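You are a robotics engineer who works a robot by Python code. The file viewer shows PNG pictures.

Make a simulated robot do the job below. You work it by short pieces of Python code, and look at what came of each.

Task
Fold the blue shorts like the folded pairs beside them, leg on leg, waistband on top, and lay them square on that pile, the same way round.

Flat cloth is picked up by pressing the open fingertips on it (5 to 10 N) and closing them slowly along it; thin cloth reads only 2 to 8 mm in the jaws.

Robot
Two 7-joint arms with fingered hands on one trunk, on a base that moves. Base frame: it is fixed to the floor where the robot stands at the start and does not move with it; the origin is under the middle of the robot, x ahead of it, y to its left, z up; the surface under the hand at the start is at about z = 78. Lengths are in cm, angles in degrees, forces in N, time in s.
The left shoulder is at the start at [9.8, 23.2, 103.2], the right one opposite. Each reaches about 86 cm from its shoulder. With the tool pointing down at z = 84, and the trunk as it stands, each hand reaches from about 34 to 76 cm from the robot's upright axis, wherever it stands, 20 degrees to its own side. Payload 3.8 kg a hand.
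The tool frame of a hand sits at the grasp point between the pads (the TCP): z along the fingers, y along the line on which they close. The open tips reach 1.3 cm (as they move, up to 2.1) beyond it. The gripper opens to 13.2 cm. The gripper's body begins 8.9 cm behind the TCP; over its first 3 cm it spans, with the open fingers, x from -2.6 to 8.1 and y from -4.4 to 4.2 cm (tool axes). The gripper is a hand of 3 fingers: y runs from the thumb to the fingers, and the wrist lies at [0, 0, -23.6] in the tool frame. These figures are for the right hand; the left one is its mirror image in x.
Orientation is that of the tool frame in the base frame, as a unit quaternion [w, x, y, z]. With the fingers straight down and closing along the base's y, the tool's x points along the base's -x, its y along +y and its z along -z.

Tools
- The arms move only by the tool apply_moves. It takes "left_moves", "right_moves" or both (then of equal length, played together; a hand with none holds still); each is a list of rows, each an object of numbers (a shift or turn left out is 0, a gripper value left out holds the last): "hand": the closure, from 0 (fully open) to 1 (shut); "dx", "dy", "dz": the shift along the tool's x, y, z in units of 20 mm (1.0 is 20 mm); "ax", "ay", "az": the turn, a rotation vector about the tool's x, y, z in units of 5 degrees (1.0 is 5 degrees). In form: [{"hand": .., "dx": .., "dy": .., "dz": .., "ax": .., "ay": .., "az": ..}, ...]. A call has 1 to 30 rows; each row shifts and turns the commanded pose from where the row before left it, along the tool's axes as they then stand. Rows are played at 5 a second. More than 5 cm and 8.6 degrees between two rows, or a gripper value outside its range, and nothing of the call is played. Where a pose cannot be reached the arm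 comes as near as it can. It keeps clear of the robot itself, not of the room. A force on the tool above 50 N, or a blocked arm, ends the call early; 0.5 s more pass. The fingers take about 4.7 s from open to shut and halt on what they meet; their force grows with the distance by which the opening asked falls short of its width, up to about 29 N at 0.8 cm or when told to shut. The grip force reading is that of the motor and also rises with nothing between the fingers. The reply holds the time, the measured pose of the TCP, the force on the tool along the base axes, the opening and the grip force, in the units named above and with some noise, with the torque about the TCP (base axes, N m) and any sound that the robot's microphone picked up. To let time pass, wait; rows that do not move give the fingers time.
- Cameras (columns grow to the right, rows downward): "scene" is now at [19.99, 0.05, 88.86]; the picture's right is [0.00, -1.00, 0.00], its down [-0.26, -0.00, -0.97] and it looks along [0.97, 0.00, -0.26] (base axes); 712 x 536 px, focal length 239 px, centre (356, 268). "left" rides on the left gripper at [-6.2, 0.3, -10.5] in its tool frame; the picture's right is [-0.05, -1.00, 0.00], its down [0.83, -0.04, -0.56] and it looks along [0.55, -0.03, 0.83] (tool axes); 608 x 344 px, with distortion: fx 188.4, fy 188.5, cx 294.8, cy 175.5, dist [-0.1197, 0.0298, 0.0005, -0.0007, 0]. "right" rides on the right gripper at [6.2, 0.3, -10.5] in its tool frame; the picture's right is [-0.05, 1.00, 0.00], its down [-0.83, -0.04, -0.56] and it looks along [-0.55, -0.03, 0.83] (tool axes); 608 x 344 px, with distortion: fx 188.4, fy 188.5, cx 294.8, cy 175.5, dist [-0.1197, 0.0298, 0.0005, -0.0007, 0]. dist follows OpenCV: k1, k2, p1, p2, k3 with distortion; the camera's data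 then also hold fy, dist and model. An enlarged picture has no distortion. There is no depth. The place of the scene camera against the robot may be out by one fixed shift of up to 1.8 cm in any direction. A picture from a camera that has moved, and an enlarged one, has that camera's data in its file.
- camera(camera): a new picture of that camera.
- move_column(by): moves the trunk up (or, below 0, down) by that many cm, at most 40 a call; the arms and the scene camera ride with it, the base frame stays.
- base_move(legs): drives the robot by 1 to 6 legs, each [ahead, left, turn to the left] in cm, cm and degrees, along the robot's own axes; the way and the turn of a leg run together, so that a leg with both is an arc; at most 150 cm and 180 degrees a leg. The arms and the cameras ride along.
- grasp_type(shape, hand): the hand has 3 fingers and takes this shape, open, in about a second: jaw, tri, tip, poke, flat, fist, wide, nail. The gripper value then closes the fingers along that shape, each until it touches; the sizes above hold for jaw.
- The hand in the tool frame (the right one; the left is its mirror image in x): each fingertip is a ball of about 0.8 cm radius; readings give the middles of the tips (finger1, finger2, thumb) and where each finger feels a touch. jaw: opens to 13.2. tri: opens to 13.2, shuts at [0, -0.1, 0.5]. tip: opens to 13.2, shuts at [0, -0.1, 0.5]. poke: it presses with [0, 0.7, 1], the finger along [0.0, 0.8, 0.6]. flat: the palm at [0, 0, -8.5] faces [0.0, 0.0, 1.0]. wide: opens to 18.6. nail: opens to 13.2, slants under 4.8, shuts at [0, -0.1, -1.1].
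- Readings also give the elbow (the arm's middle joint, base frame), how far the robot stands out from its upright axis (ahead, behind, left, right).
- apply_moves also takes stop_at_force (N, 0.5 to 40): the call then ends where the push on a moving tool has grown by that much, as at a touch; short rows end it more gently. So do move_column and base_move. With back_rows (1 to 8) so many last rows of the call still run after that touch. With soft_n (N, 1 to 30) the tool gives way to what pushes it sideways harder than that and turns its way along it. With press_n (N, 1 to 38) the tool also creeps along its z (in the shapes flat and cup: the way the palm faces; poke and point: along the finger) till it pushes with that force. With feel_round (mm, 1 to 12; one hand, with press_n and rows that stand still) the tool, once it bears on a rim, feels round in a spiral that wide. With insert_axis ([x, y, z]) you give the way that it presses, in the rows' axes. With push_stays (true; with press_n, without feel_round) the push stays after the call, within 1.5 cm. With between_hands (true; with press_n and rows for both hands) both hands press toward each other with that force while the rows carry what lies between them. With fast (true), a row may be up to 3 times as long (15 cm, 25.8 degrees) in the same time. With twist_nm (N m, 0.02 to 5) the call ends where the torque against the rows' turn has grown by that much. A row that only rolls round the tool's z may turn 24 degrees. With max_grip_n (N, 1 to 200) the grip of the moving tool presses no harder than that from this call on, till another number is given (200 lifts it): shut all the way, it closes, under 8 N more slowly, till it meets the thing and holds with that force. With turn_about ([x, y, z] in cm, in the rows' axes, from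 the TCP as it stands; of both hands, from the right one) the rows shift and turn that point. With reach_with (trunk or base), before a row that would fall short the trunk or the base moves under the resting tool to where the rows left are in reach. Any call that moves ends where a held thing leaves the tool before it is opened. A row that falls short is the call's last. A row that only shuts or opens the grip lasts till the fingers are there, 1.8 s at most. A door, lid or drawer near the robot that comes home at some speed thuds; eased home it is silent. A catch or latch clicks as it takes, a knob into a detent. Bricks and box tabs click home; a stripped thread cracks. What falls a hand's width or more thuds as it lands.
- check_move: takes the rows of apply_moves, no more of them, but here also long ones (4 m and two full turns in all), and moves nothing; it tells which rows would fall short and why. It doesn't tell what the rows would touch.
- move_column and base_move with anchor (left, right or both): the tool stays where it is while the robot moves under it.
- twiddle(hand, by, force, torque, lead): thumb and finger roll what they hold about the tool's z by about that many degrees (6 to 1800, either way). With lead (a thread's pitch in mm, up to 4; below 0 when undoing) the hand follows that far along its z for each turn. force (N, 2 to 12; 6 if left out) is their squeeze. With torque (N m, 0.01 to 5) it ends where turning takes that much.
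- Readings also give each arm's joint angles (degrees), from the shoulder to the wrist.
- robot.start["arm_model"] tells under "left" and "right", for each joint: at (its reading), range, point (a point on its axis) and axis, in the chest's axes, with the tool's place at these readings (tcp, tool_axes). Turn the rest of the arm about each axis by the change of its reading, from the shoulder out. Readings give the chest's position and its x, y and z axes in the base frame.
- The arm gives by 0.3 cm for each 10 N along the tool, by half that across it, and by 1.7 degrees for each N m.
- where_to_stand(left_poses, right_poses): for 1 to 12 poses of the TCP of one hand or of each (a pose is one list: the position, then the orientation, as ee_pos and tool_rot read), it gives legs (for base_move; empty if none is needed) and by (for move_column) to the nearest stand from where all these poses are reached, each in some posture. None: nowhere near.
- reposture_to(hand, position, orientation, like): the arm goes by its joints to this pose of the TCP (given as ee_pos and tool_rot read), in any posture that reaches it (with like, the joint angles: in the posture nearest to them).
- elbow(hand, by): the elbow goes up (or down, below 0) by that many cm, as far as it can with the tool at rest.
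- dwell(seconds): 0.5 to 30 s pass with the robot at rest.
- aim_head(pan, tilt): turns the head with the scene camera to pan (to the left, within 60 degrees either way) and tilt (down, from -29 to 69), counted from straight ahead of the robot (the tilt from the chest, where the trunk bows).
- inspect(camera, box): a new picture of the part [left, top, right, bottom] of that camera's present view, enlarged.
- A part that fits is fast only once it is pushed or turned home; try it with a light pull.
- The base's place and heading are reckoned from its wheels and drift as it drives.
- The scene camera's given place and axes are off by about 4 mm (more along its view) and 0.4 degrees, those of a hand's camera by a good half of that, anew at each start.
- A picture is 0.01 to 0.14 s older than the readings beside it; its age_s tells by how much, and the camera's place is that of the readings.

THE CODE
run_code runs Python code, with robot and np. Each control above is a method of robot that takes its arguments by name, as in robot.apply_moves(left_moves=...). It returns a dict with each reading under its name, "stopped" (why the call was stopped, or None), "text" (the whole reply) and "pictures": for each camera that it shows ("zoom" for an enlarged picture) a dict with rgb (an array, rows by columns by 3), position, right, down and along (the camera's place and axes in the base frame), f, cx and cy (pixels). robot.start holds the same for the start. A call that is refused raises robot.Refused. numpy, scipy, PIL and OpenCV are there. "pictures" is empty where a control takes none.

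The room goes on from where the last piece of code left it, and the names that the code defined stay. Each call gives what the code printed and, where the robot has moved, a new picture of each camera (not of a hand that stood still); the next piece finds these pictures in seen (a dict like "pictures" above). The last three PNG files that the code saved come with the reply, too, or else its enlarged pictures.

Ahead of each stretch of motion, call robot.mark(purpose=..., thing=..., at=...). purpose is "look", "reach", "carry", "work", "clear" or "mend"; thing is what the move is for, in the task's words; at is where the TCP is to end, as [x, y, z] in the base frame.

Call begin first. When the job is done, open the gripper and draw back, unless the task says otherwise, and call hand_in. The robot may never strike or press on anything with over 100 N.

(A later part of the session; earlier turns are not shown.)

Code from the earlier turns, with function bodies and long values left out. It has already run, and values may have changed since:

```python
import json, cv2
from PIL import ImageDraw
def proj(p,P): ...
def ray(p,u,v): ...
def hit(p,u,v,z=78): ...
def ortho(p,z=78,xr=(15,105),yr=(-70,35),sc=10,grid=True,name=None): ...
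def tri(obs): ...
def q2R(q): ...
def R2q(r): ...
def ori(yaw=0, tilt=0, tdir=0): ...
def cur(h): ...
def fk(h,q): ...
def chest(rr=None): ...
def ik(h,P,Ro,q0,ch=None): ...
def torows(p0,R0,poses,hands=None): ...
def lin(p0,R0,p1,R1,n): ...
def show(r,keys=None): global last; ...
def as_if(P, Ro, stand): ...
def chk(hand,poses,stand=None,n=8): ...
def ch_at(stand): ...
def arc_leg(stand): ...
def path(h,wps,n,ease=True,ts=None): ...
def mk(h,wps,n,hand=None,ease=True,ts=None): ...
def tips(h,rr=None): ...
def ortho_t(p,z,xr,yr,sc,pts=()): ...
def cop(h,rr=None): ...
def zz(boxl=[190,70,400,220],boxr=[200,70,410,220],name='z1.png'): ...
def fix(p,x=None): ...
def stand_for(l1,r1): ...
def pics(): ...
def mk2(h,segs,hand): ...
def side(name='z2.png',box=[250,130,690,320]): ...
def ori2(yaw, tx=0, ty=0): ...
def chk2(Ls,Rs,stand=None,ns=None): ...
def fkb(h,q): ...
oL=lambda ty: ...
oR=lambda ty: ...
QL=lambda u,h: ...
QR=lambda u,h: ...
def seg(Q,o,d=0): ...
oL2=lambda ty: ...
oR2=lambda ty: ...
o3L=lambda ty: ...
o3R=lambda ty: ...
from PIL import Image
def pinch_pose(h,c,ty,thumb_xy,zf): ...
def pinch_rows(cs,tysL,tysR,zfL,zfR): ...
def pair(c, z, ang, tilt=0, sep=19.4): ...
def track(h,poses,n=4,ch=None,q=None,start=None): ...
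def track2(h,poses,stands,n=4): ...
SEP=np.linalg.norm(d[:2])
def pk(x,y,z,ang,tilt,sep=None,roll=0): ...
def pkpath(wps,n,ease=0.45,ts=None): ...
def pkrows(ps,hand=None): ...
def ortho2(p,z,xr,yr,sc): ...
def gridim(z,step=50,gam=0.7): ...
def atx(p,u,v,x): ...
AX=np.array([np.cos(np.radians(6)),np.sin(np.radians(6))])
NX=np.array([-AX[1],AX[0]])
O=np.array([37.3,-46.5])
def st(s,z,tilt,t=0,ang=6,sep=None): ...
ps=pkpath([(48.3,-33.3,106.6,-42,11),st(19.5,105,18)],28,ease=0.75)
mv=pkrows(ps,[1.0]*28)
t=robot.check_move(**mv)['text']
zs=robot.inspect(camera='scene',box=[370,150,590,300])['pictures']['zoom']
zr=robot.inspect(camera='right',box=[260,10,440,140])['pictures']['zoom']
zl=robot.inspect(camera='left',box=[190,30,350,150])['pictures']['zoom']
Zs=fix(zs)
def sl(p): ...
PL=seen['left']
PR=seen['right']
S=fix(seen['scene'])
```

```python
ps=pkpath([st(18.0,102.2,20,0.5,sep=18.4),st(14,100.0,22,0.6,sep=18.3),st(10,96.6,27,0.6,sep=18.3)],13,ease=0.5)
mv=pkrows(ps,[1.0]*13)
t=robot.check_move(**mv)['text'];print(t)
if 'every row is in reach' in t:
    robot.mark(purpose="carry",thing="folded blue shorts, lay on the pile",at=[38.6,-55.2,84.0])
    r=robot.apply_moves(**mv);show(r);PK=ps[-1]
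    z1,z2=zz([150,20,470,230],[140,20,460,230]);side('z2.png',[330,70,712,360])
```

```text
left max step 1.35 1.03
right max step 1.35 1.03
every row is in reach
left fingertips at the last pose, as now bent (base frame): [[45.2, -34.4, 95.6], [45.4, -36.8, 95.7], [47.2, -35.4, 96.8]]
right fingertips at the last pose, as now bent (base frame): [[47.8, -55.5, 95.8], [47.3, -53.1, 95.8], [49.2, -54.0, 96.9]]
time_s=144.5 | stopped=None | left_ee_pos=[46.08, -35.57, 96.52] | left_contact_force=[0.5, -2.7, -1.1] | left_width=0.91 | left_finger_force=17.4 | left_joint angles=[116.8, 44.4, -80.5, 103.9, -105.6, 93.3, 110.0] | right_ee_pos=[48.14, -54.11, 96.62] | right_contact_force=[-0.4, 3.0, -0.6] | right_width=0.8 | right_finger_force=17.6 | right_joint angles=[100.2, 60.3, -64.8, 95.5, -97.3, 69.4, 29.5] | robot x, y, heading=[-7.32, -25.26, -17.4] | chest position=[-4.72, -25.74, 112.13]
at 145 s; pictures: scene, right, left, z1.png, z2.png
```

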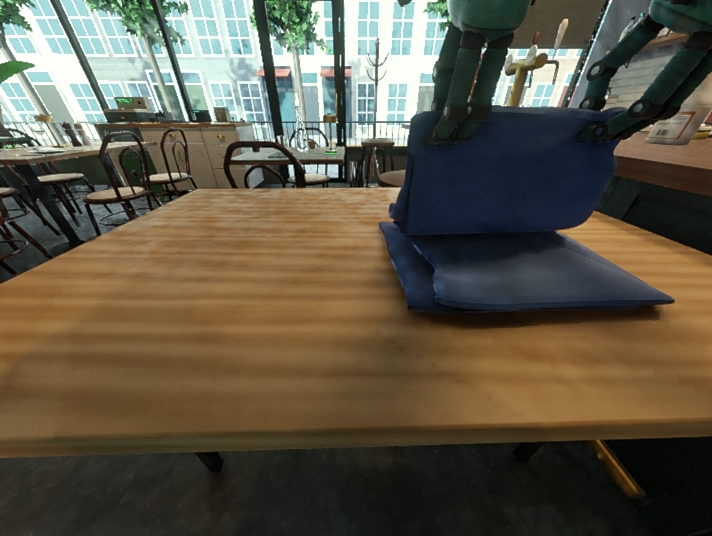

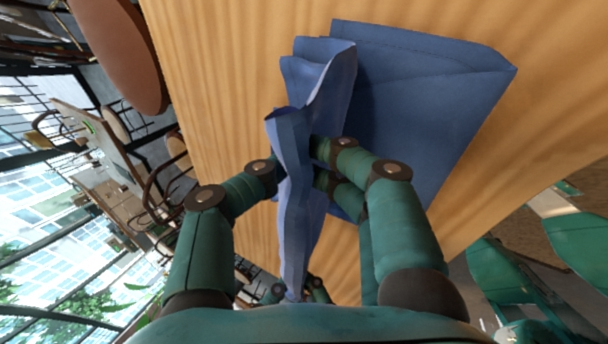

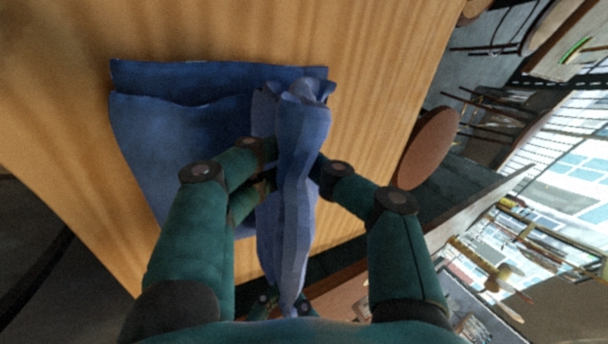

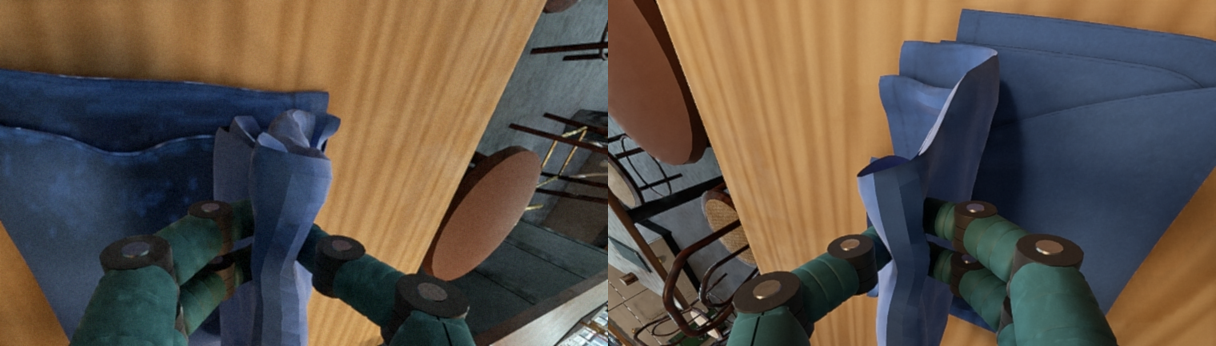

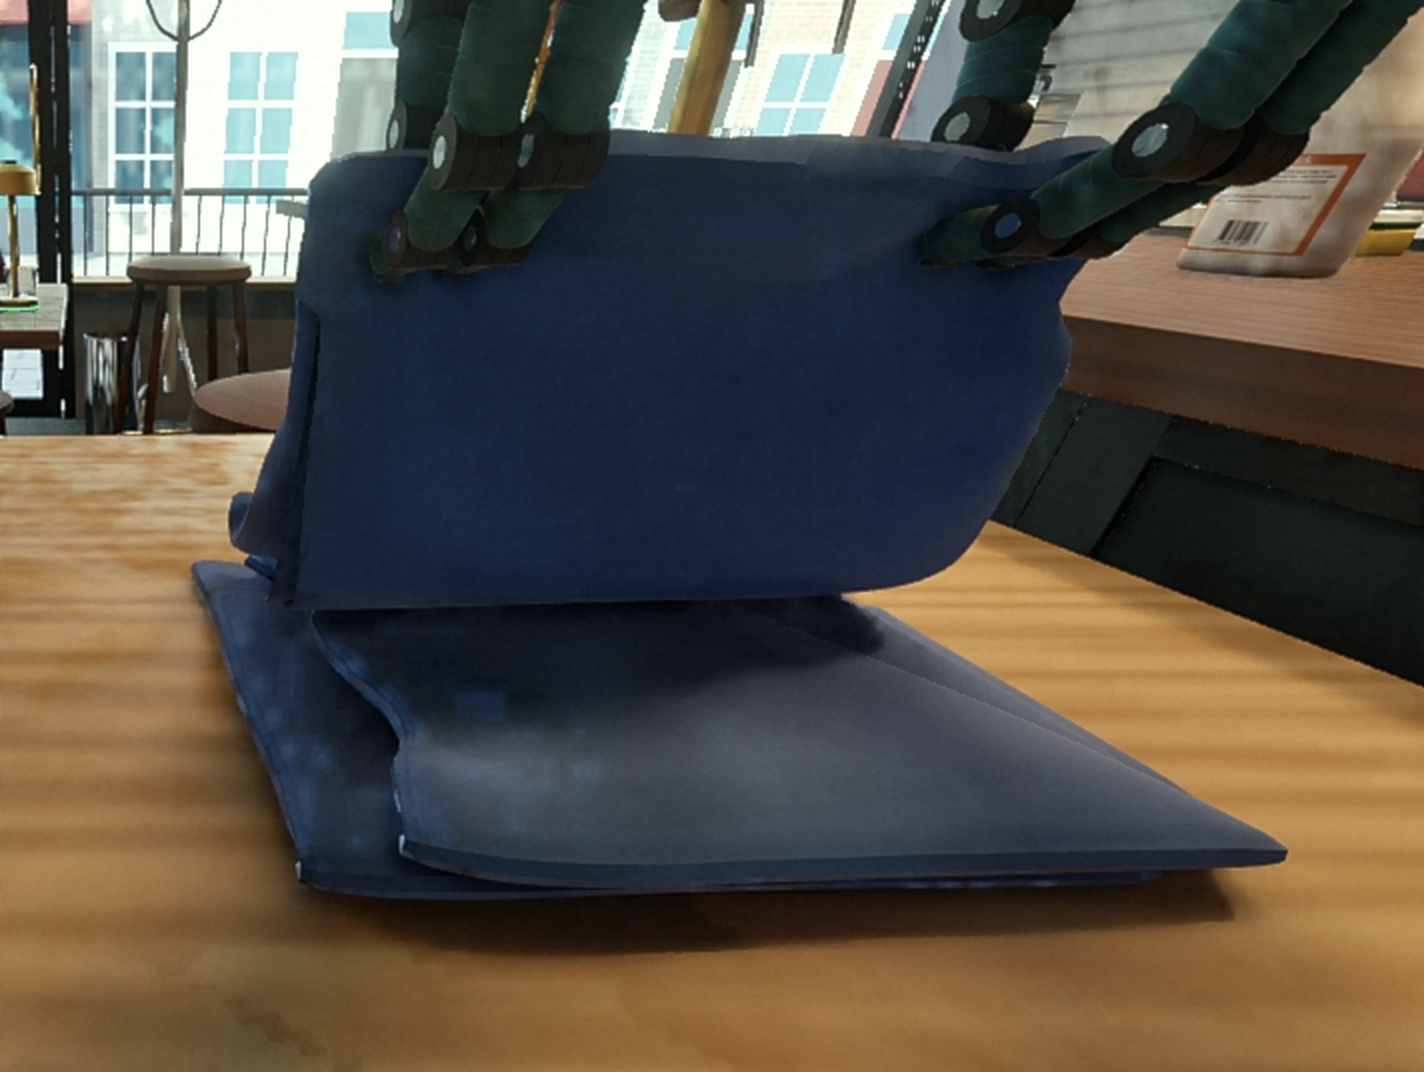

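```python
PL=seen['left'];PR=seen['right']
def orthoP(p,z,sr=(-12,32),tr=(-24,22),sc=14,gam=0.7):
    ss=np.arange(sr[1],sr[0],-1/sc);ts=np.arange(tr[1],tr[0],-1/sc)
    Sg_,Tg=np.meshgrid(ss,ts,indexing='ij')
    X=O[0]+Sg_*AX[0]+Tg*NX[0];Y=O[1]+Sg_*AX[1]+Tg*NX[1]
    uv=np.nan_to_num(proj(p,np.stack([X,Y,np.full_like(X,z)],-1)),nan=-100).astype(np.float32)
    im=cv2.remap(np.ascontiguousarray(p['rgb']),uv[...,0],uv[...,1],cv2.INTER_CUBIC)
    im=np.clip(255*(im/255.)**gam,0,255).astype(np.uint8)
    I=Image.fromarray(im);d=ImageDraw.Draw(I,'RGBA')
    for x in range(int(np.ceil(sr[0]/5))*5,int(sr[1])+1,5):
        r_=(sr[1]-x)*sc;d.line([(0,r_),(I.width,r_)],fill=(255,255,255,60));d.text((2,r_),str(x),fill=(255,255,0))
    for y in range(int(np.ceil(tr[0]/5))*5,int(tr[1])+1,5):
        c=(tr[1]-y)*sc;d.line([(c,0),(c,I.height)],fill=(255,255,255,60));d.text((c,2),str(y),fill=(255,255,0))
    return np.array(I)
zr=robot.inspect(camera='right',box=[230,5,430,135])['pictures']['zoom']
zl=robot.inspect(camera='left',box=[200,40,380,150])['pictures']['zoom']
Image.fromarray(np.hstack([orthoP(zl,81),orthoP(zr,81)])).save('a.png')
Image.fromarray(np.hstack([np.array(gridim(zl,gam=.55)),np.array(gridim(zr,gam=.6))])).save('b.png')
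```

```text
at 145 s; pictures: a.png, b.png
```

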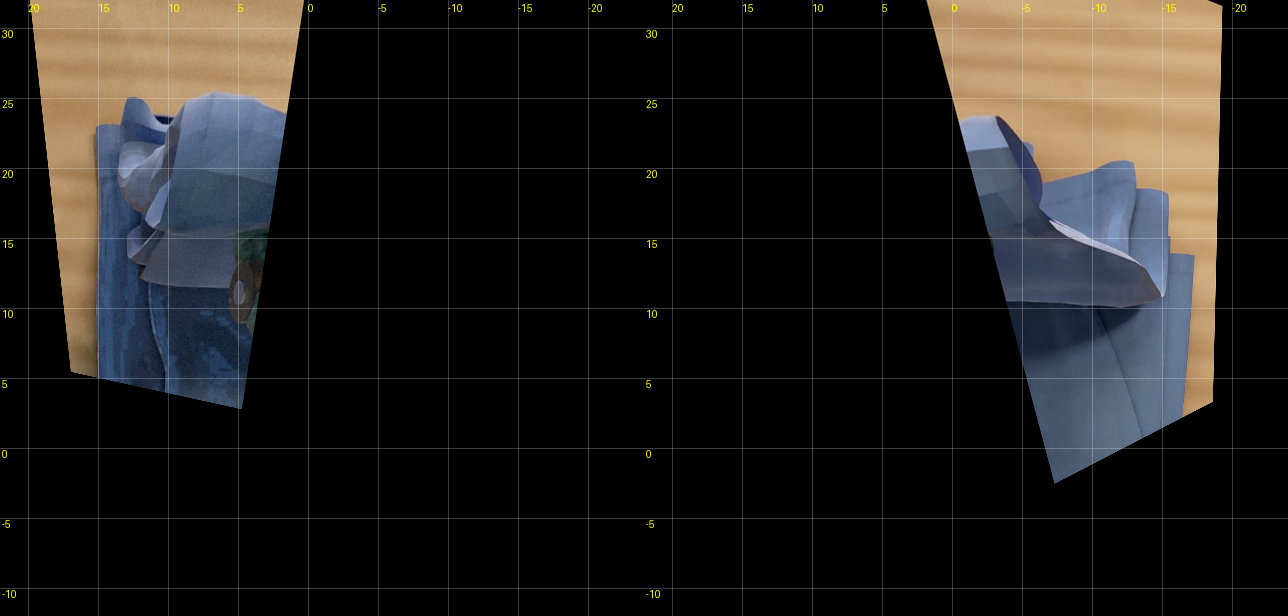

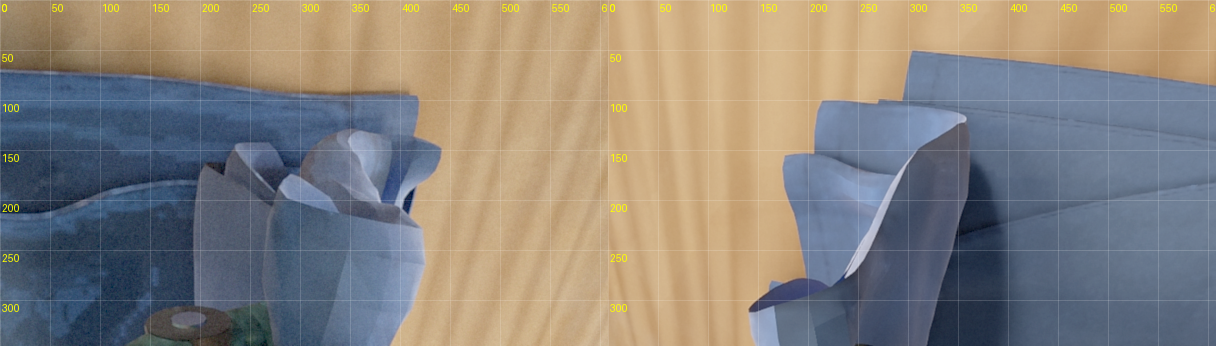

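```python
ps=pkpath([st(5,91.0,35,0.6,sep=17.7),st(1.6,86.6,43,0.6,sep=17.4)],11,ease=0.5)
mv=pkrows(ps,[1.0]*11)
# check through to the release and withdrawal as well
more=[st(0.2,84.2,47,0.6,sep=17.3),st(-4.5,85.5,47,0.6,sep=17.5),st(-6,92,35,0.6,sep=19)]
mv2=pkrows(ps+[np.array(m) for m in more])
t=robot.check_move(**mv2)['text'];print(t)
if 'every row is in reach' in t:
    r=robot.apply_moves(**mv);show(r);PK=ps[-1]
    z1,z2=zz([150,20,470,230],[140,20,460,230]);side('z2.png',[330,100,712,380])
```

```text
left max step 1.52 1.92
right max step 1.52 1.92
left max step 6.71 12.0
right max step 6.71 12.0
every row is in reach
left fingertips at the last pose, as now bent (base frame): [[29.6, -36.0, 90.9], [29.9, -38.4, 91.1], [31.3, -36.9, 92.4]]
right fingertips at the last pose, as now bent (base frame): [[32.0, -57.2, 91.1], [31.5, -54.9, 91.1], [33.3, -55.8, 92.3]]
time_s=147.2 | stopped=None | left_ee_pos=[38.02, -37.05, 86.69] | left_contact_force=[-0.2, 0.9, -0.4] | left_width=0.88 | left_finger_force=17.6 | left_joint angles=[112.2, 27.4, -94.9, 115.2, -126.1, 102.5, 140.1] | right_ee_pos=[39.79, -54.44, 86.64] | right_contact_force=[-0.1, -0.1, 0.0] | right_width=0.88 | right_finger_force=8.1 | right_joint angles=[76.8, 73.3, -66.1, 124.2, -134.6, 49.2, 53.9] | robot x, y, heading=[-7.32, -25.26, -17.4] | chest position=[-4.75, -25.73, 112.26]
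at 147 s; pictures: scene, right, left, z1.png, z2.png
```

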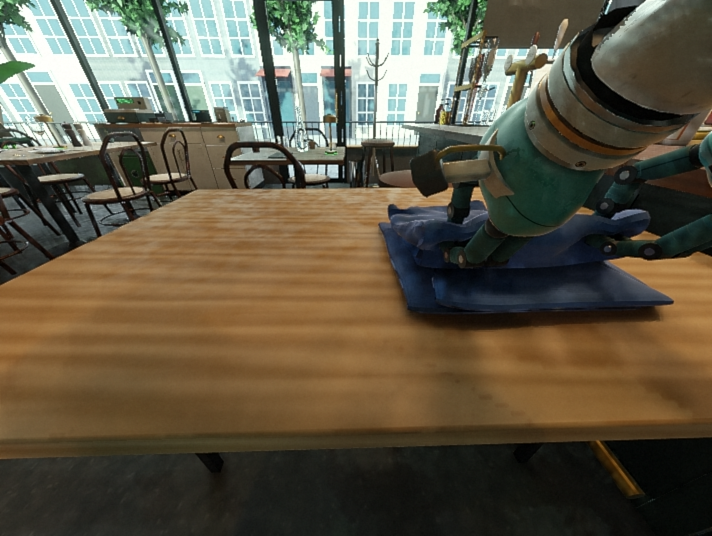

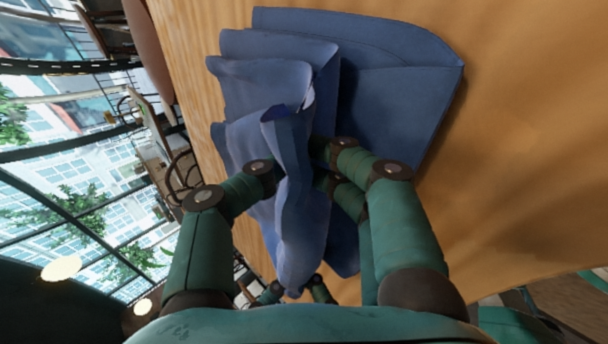

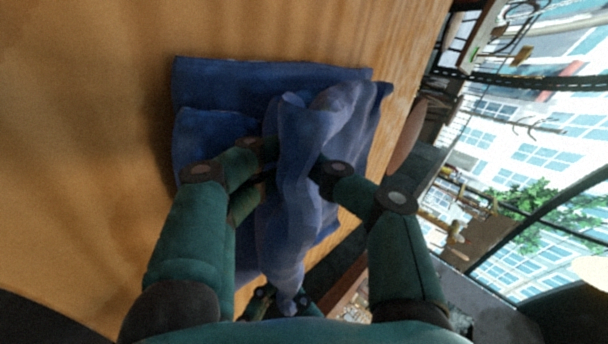

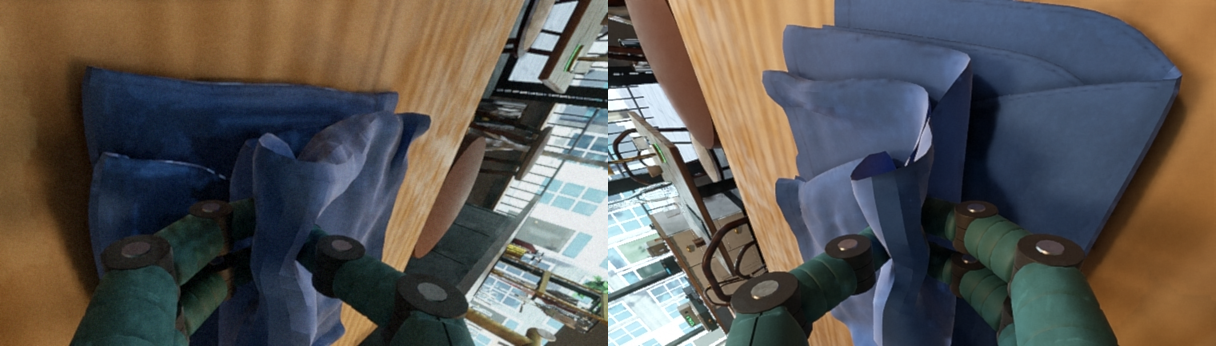

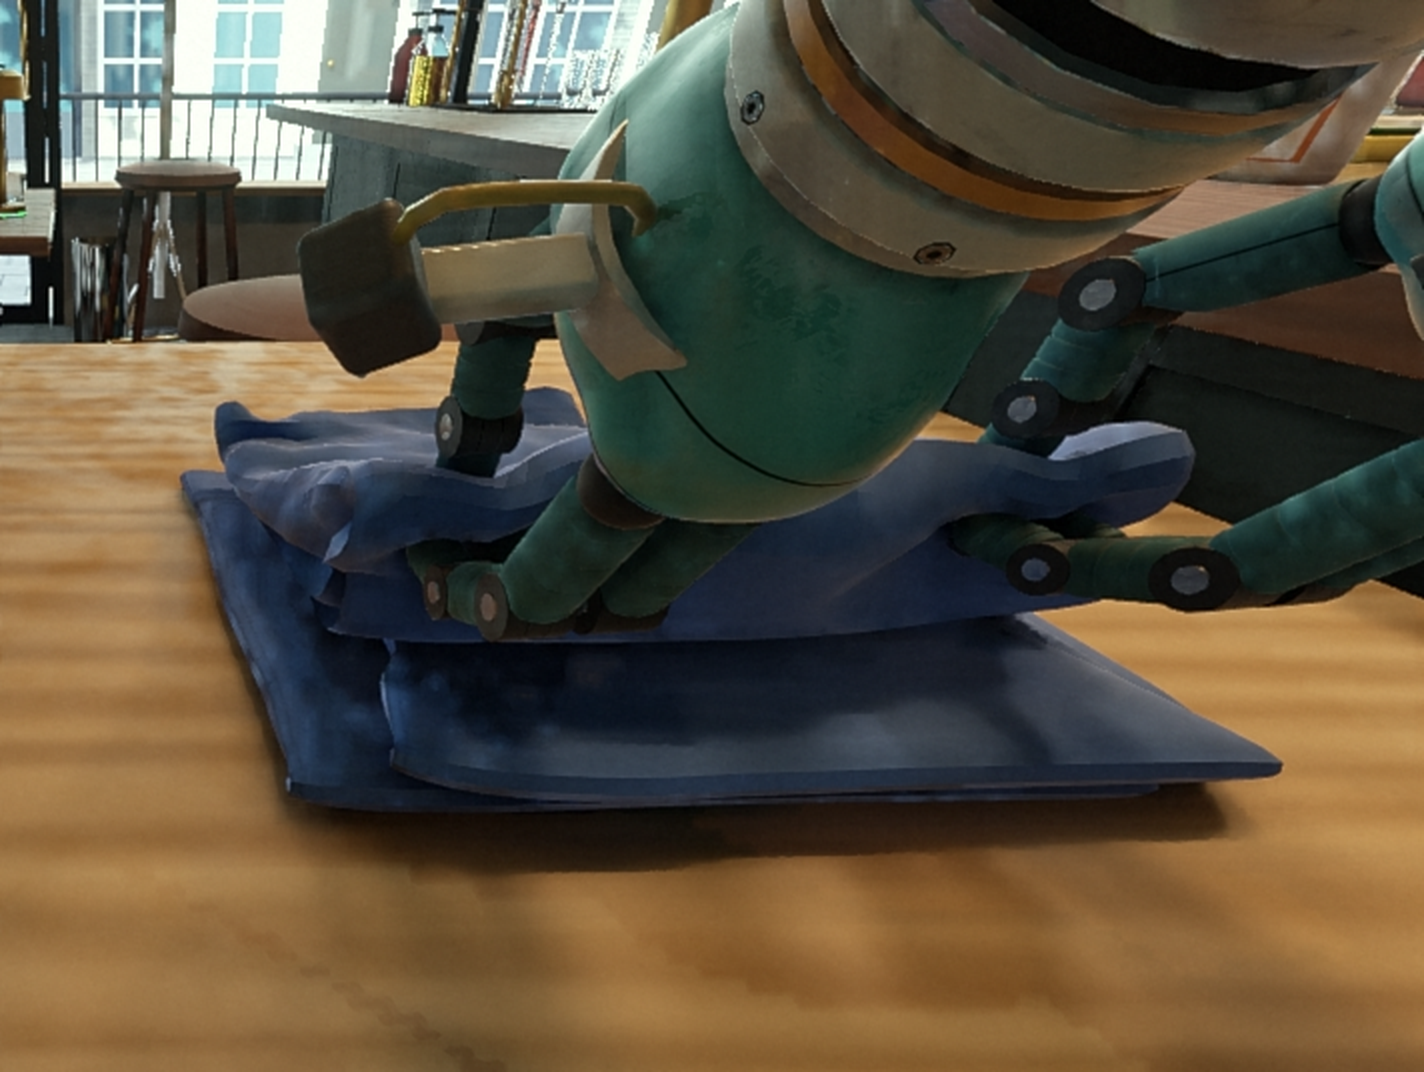

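```python
PL=seen['left'];PR=seen['right']
zr=robot.inspect(camera='right',box=[190,0,480,165])['pictures']['zoom']
zl=robot.inspect(camera='left',box=[160,35,420,182])['pictures']['zoom']
zs=robot.inspect(camera='scene',box=[370,180,530,320])['pictures']['zoom'];Zs=fix(zs)
Image.fromarray(np.hstack([orthoP(PL,82,gam=.6),orthoP(PR,81.5)])).save('a.png')
Image.fromarray(np.vstack([np.array(gridim(zl,gam=.55)),np.array(gridim(zr,gam=.6))])).resize((1216,1384),Image.LANCZOS).save('b.png')
gridim(zs,gam=.55).save('c.png')
print([sl(t_) for t_ in tips('left')],[sl(t_) for t_ in tips('right')])
```

```text
[array([ 1.2, 10.5, 85.5]), array([ 1.3,  8.1, 85.8]), array([ 2.6,  9.4, 87.2])] [array([ 1.3, -9.5, 85.6]), array([ 1.1, -7. , 85.6]), array([ 2.6, -8.1, 87.2])]
at 147 s; pictures: a.png, b.png, c.png
```

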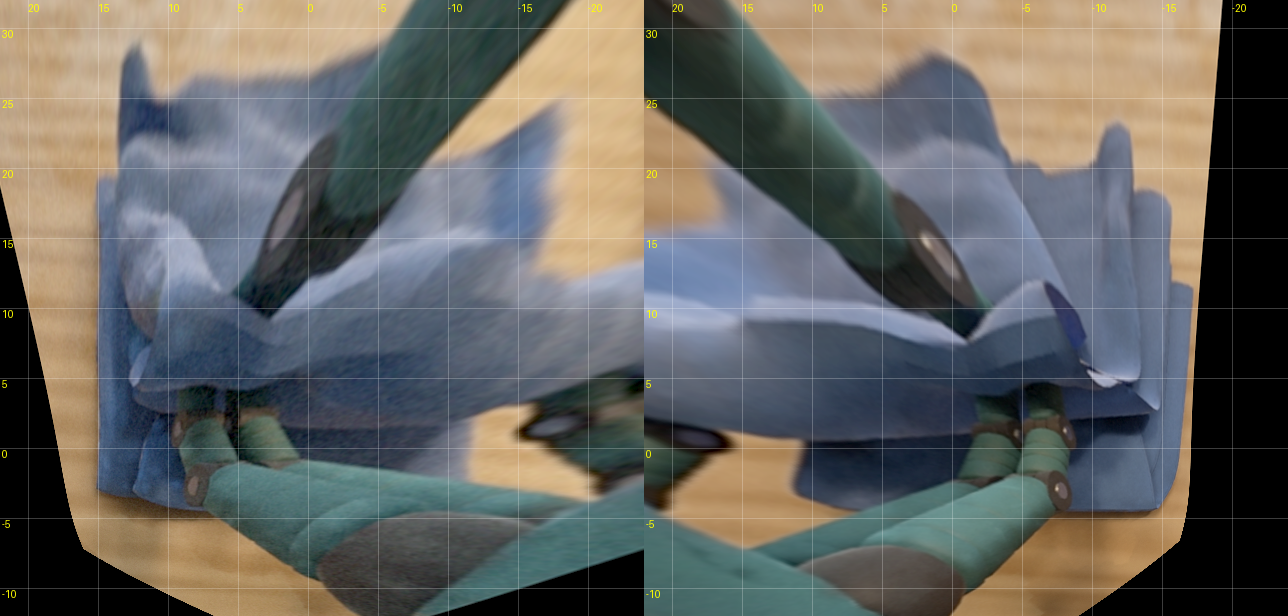

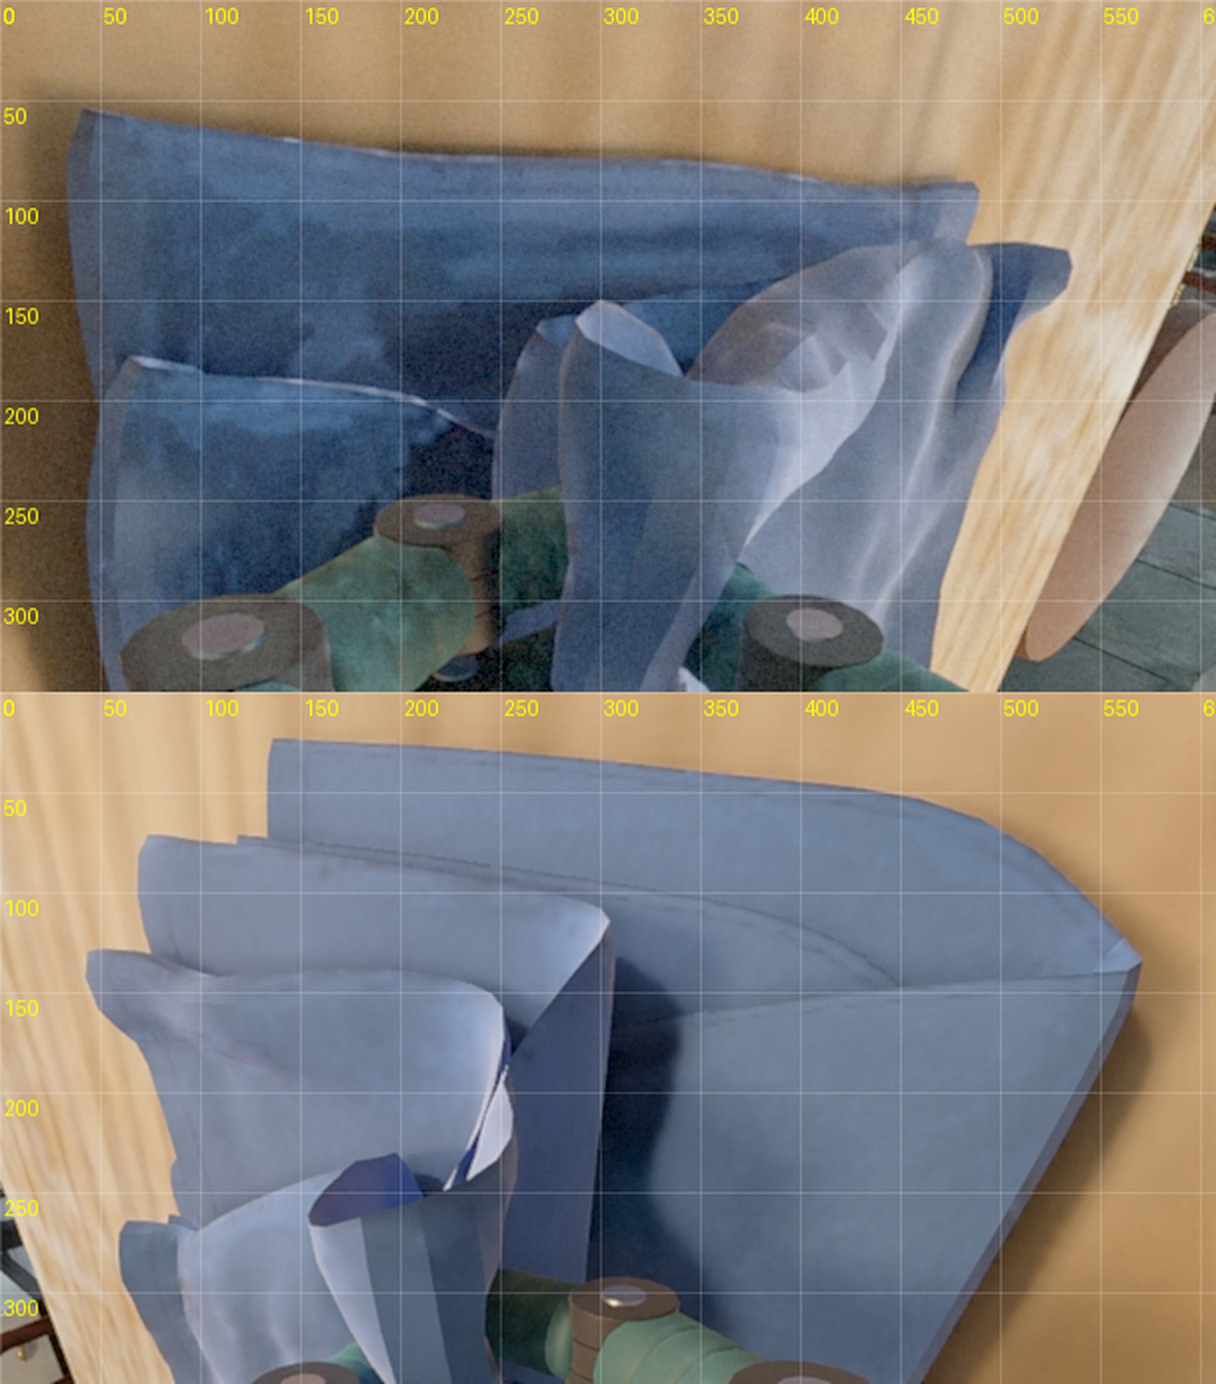

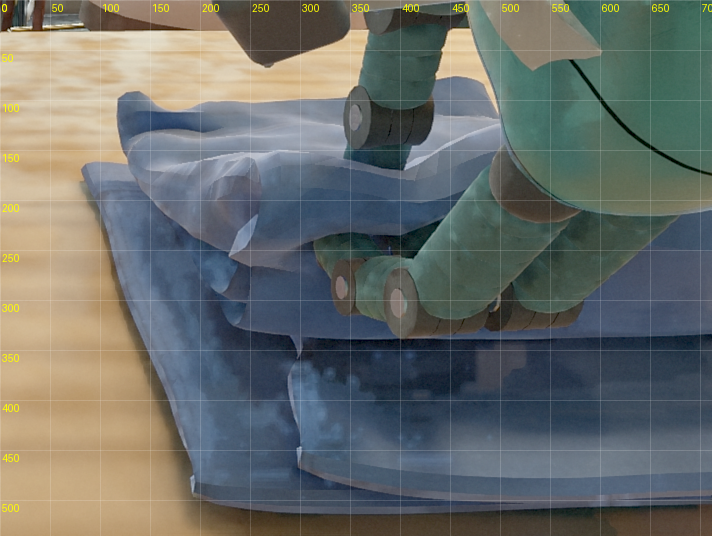

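```python
ps=pkpath([st(-0.3,84.3,49,0.6,sep=17.8)],6,ease=0.6)
mv=pkrows(ps,[1.0]*6)
more=[st(0.5,85.3,49,0.6,sep=17.8),st(-4.5,87.3,47,0.6,sep=17.8),st(-5,95,35,0.6,sep=19)]
t=robot.check_move(**pkrows(ps+[np.array(m) for m in more]))['text'];print(t)
if 'every row is in reach' in t:
    r=robot.apply_moves(**mv);show(r);PK=ps[-1]
    z1,z2=zz([150,20,470,230],[140,20,460,230]);side('z2.png',[330,130,712,380])
    print([sl(t_) for t_ in tips('left')],[sl(t_) for t_ in tips('right')])
```

```text
left max step 0.65 1.3
right max step 0.65 1.3
left max step 7.74 12.0
right max step 7.74 12.0
every row is in reach
left fingertips at the last pose, as now bent (base frame): [[30.5, -35.9, 93.9], [30.9, -38.3, 94.1], [32.3, -36.9, 95.3]]
right fingertips at the last pose, as now bent (base frame): [[32.9, -57.2, 94.0], [32.4, -54.8, 94.0], [34.3, -55.7, 95.4]]
time_s=148.9 | stopped=None | left_ee_pos=[36.02, -37.09, 84.29] | left_contact_force=[-0.1, 0.4, -0.5] | left_width=0.88 | left_finger_force=18.7 | left_joint angles=[113.9, 20.1, -102.4, 114.9, -128.0, 105.1, 149.2] | right_ee_pos=[37.83, -54.82, 84.27] | right_contact_force=[0.0, -0.3, 0.4] | right_width=0.88 | right_finger_force=8.4 | right_joint angles=[66.0, 75.1, -63.5, 128.3, -151.7, 44.2, 60.9] | robot x, y, heading=[-7.32, -25.26, -17.4] | chest position=[-4.71, -25.76, 112.12]
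[array([-0.6, 10.6, 83. ]), array([-0.6,  8.3, 83.3]), array([ 0.6,  9.6, 84.9])] [array([-0.6, -9.6, 83.1]), array([-0.8, -7.2, 83.3]), array([ 0.6, -8.2, 84.9])]
at 149 s; pictures: scene, right, left, z1.png, z2.png
```

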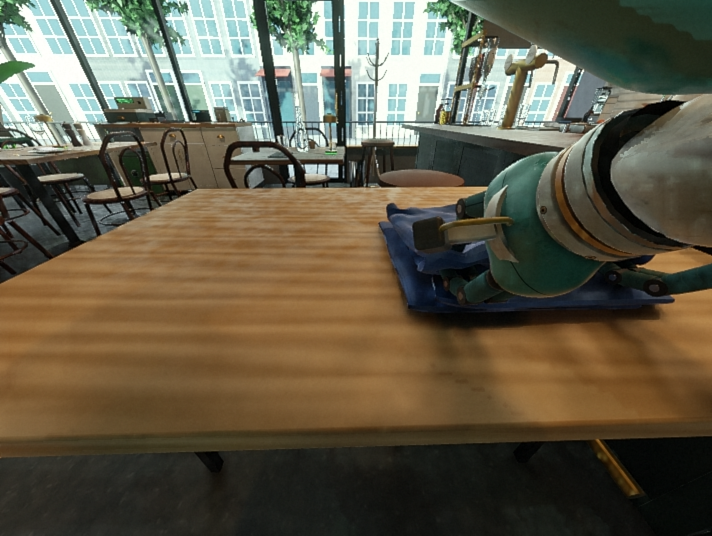

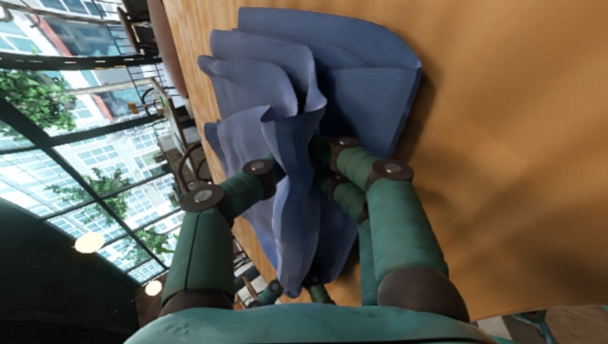

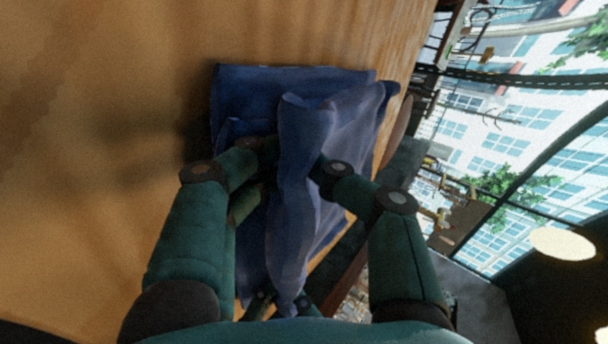

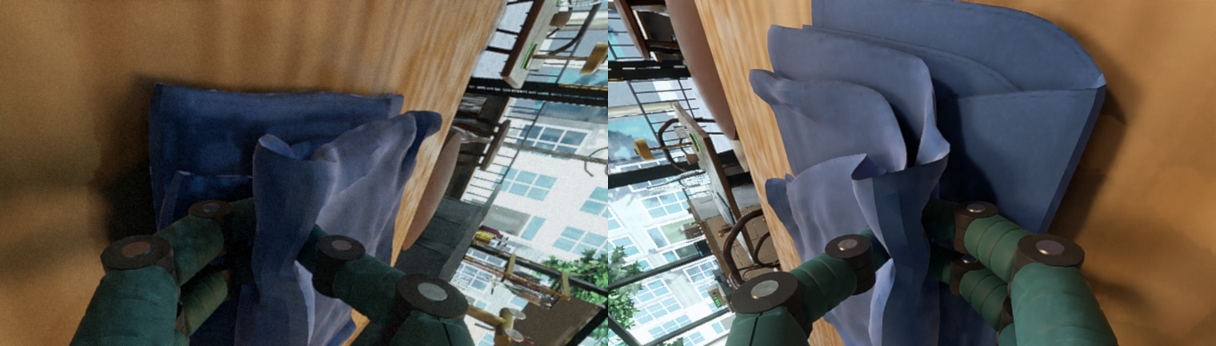

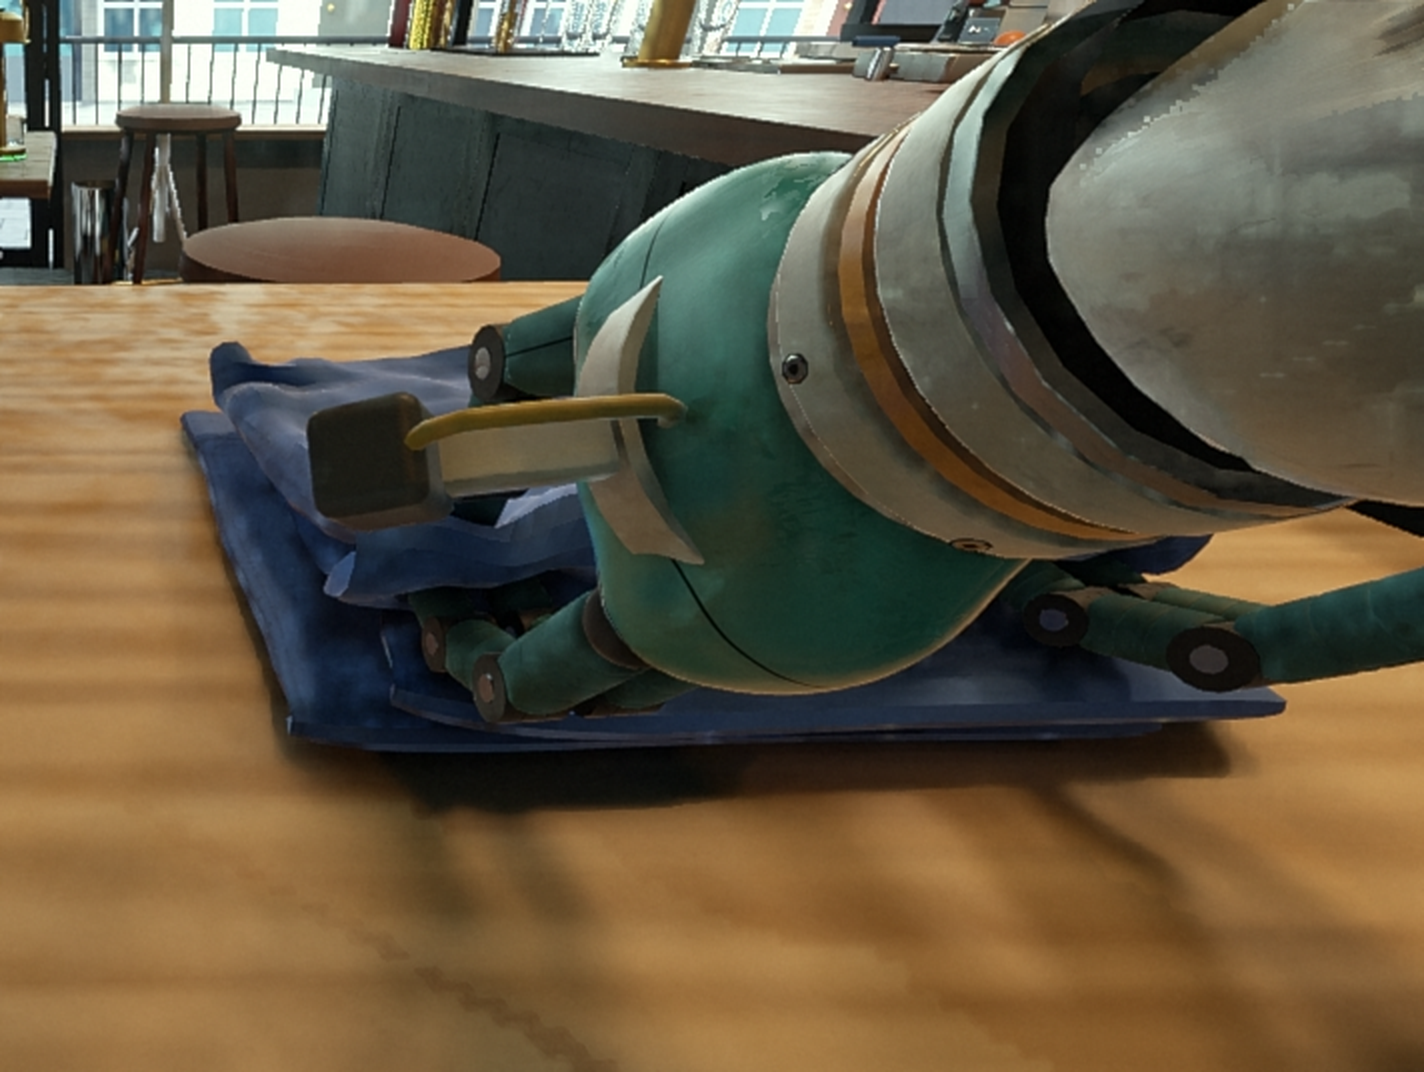

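```python
robot.mark(purpose="clear",thing="folded blue shorts, let go on the pile",at=[33.5,-55.3,87.3])
cs=[0.9,0.86,0.82,0.78,0.74,0.70]
sh=[0.1,0.4,0.7,1.0,1.3,1.6]
back=[0,0,0.05,0.2,0.5,0.9]
tl=np.radians(49)
ps=[np.array(st(-0.3+a*np.cos(tl)-b,84.3+a*np.sin(tl),49,0.6,sep=17.8)) for a,b in zip(sh,back)]
r=robot.apply_moves(**pkrows(ps,cs));show(r);PK=ps[-1]
z1,z2=zz([150,20,470,230],[140,20,460,230]);side('z2.png',[330,130,712,380])
print([sl(t_) for t_ in tips('left')],[sl(t_) for t_ in tips('right')])
```

```text
left max step 0.3 0.22
right max step 0.3 0.33
time_s=150.4 | stopped=None | left_ee_pos=[36.22, -37.04, 85.43] | left_contact_force=[-0.3, 0.7, -0.7] | left_width=3.88 | left_finger_force=0.0 | left_joint angles=[114.9, 21.2, -101.3, 115.8, -127.0, 105.5, 148.4] | right_ee_pos=[38.08, -54.71, 85.49] | right_contact_force=[0.1, -0.1, -0.1] | right_width=3.85 | right_finger_force=0.0 | right_joint angles=[68.0, 75.5, -63.2, 128.7, -148.3, 45.3, 59.7] | robot x, y, heading=[-7.32, -25.26, -17.4] | chest position=[-4.71, -25.75, 112.13]
[array([-1.5, 10.6, 83. ]), array([-1.4,  8.3, 82.9]), array([ 2.1,  9.6, 87.4])] [array([-1.3, -9.6, 83. ]), array([-1.6, -7.2, 83. ]), array([ 2.1, -8. , 87.4])]
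at 150 s; pictures: scene, right, left, z1.png, z2.png
```

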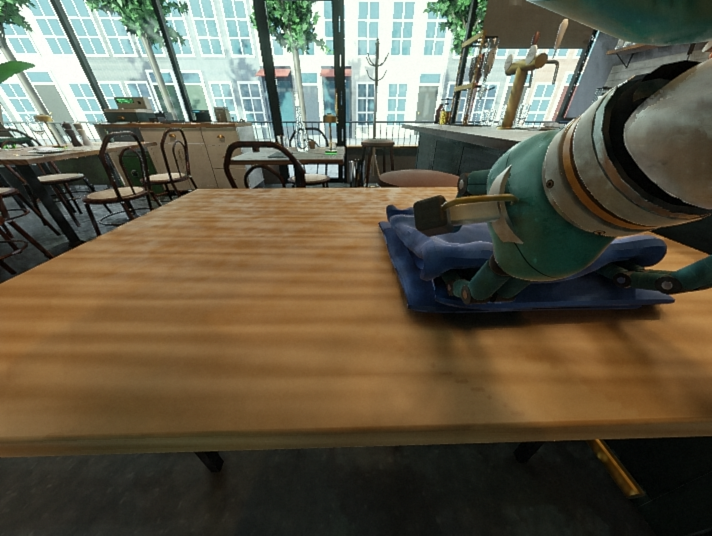

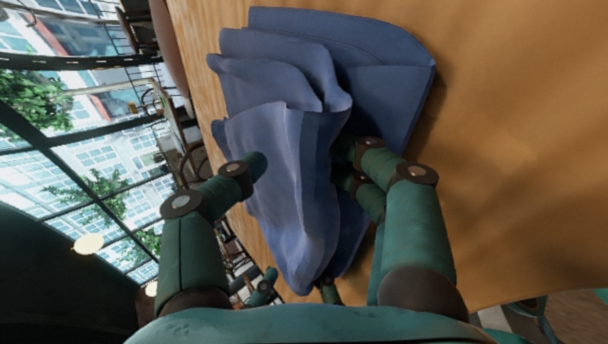

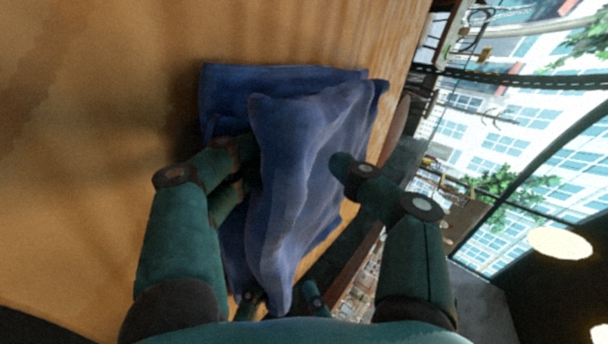

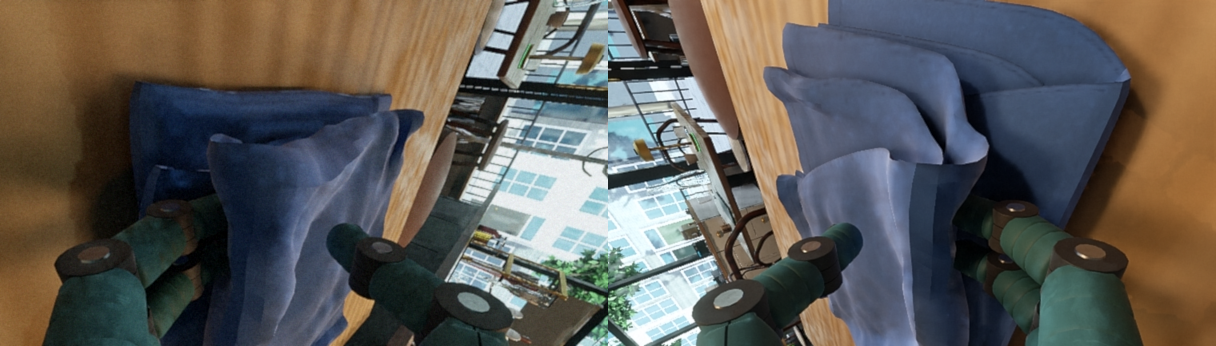

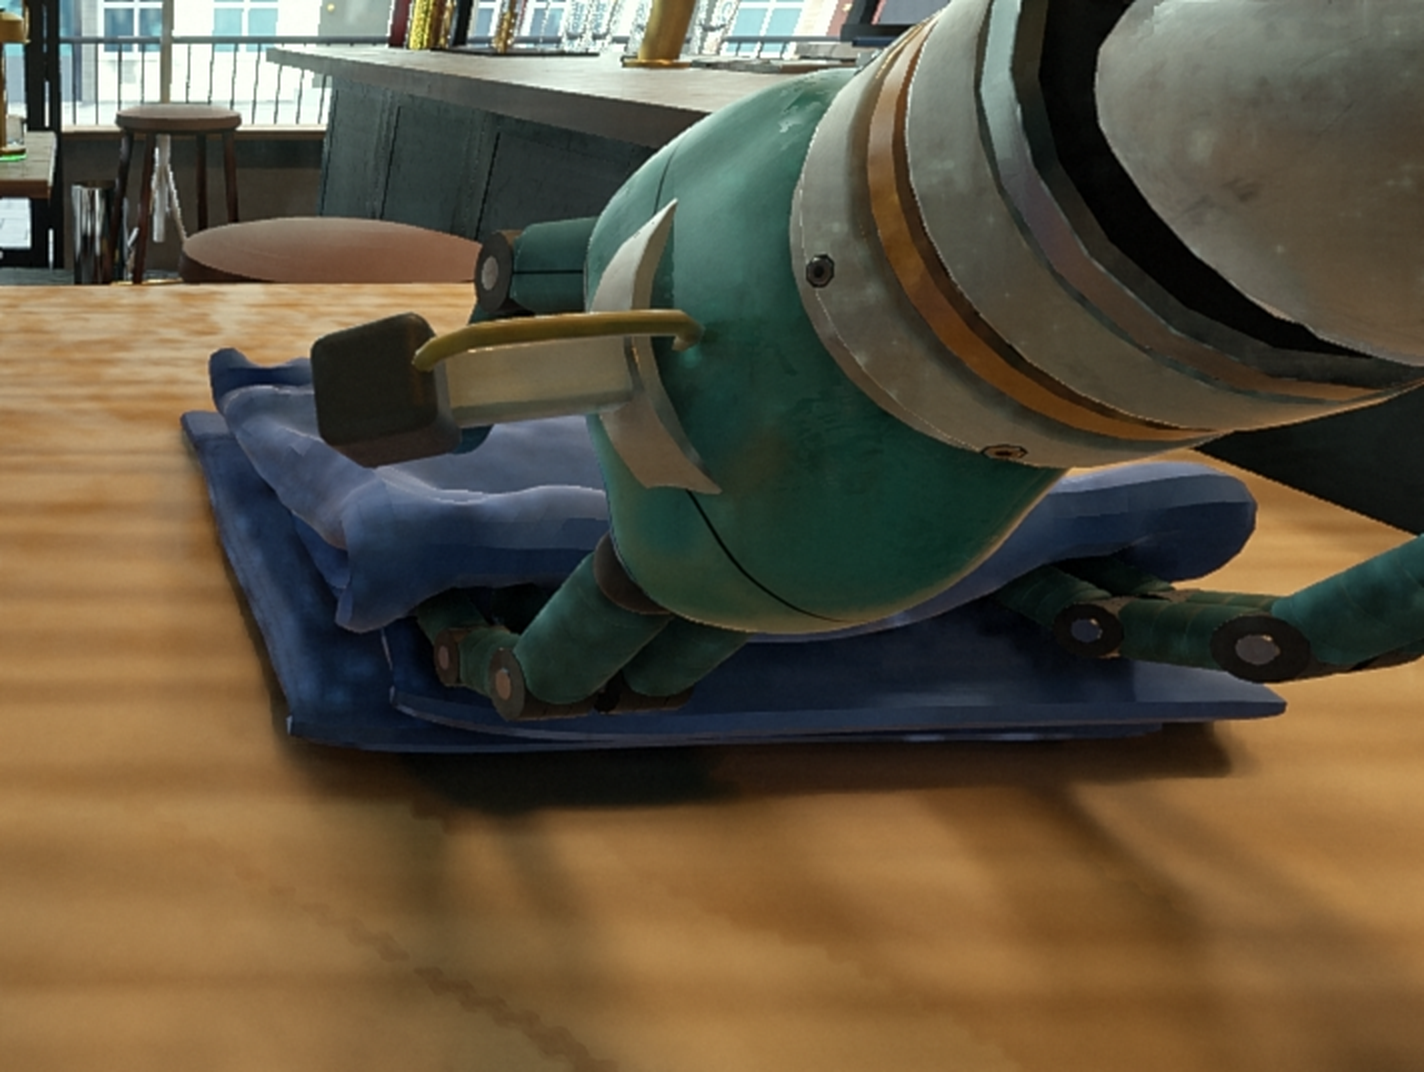

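```python
ps=pkpath([st(-5.0,85.7,48,0.6,sep=17.8)],7,ease=0.5)
mv=pkrows(ps,[0.7]*7)
t=robot.check_move(**mv)['text'];print(t)
if 'every row is in reach' in t:
    r=robot.apply_moves(**mv);show(r);PK=ps[-1]
    z1,z2=zz([150,20,470,230],[140,20,460,230]);side('z2.png',[330,130,712,380])
    print([sl(t_) for t_ in tips('left')],[sl(t_) for t_ in tips('right')])
```

```text
left max step 0.89 0.25
right max step 0.89 0.18
every row is in reach
left fingertips at the last pose, as now bent (base frame): [[29.7, -36.7, 83.3], [30.1, -39.1, 83.3], [33.5, -37.2, 87.7]]
right fingertips at the last pose, as now bent (base frame): [[32.1, -56.8, 83.3], [31.6, -54.4, 83.2], [35.4, -54.8, 87.6]]
time_s=152.2 | stopped=None | left_ee_pos=[31.31, -37.57, 85.74] | left_contact_force=[-0.1, 0.5, -0.4] | left_width=3.92 | left_finger_force=0.0 | left_joint angles=[120.6, 14.1, -102.9, 117.5, -118.3, 104.9, 157.8] | right_ee_pos=[33.24, -55.29, 85.68] | right_contact_force=[0.3, 0.0, 0.0] | right_width=3.88 | right_finger_force=0.1 | right_joint angles=[62.8, 82.3, -61.7, 137.4, -152.5, 45.7, 63.7] | robot x, y, heading=[-7.32, -25.26, -17.4] | chest position=[-4.71, -25.75, 112.16]
[array([-6.5, 10.6, 83.3]), array([-6.4,  8.2, 83.3]), array([-2.8,  9.6, 87.7])] [array([-6.2, -9.7, 83.2]), array([-6.5, -7.3, 83.2]), array([-2.7, -8. , 87.5])]
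at 152 s; pictures: scene, right, left, z1.png, z2.png
```

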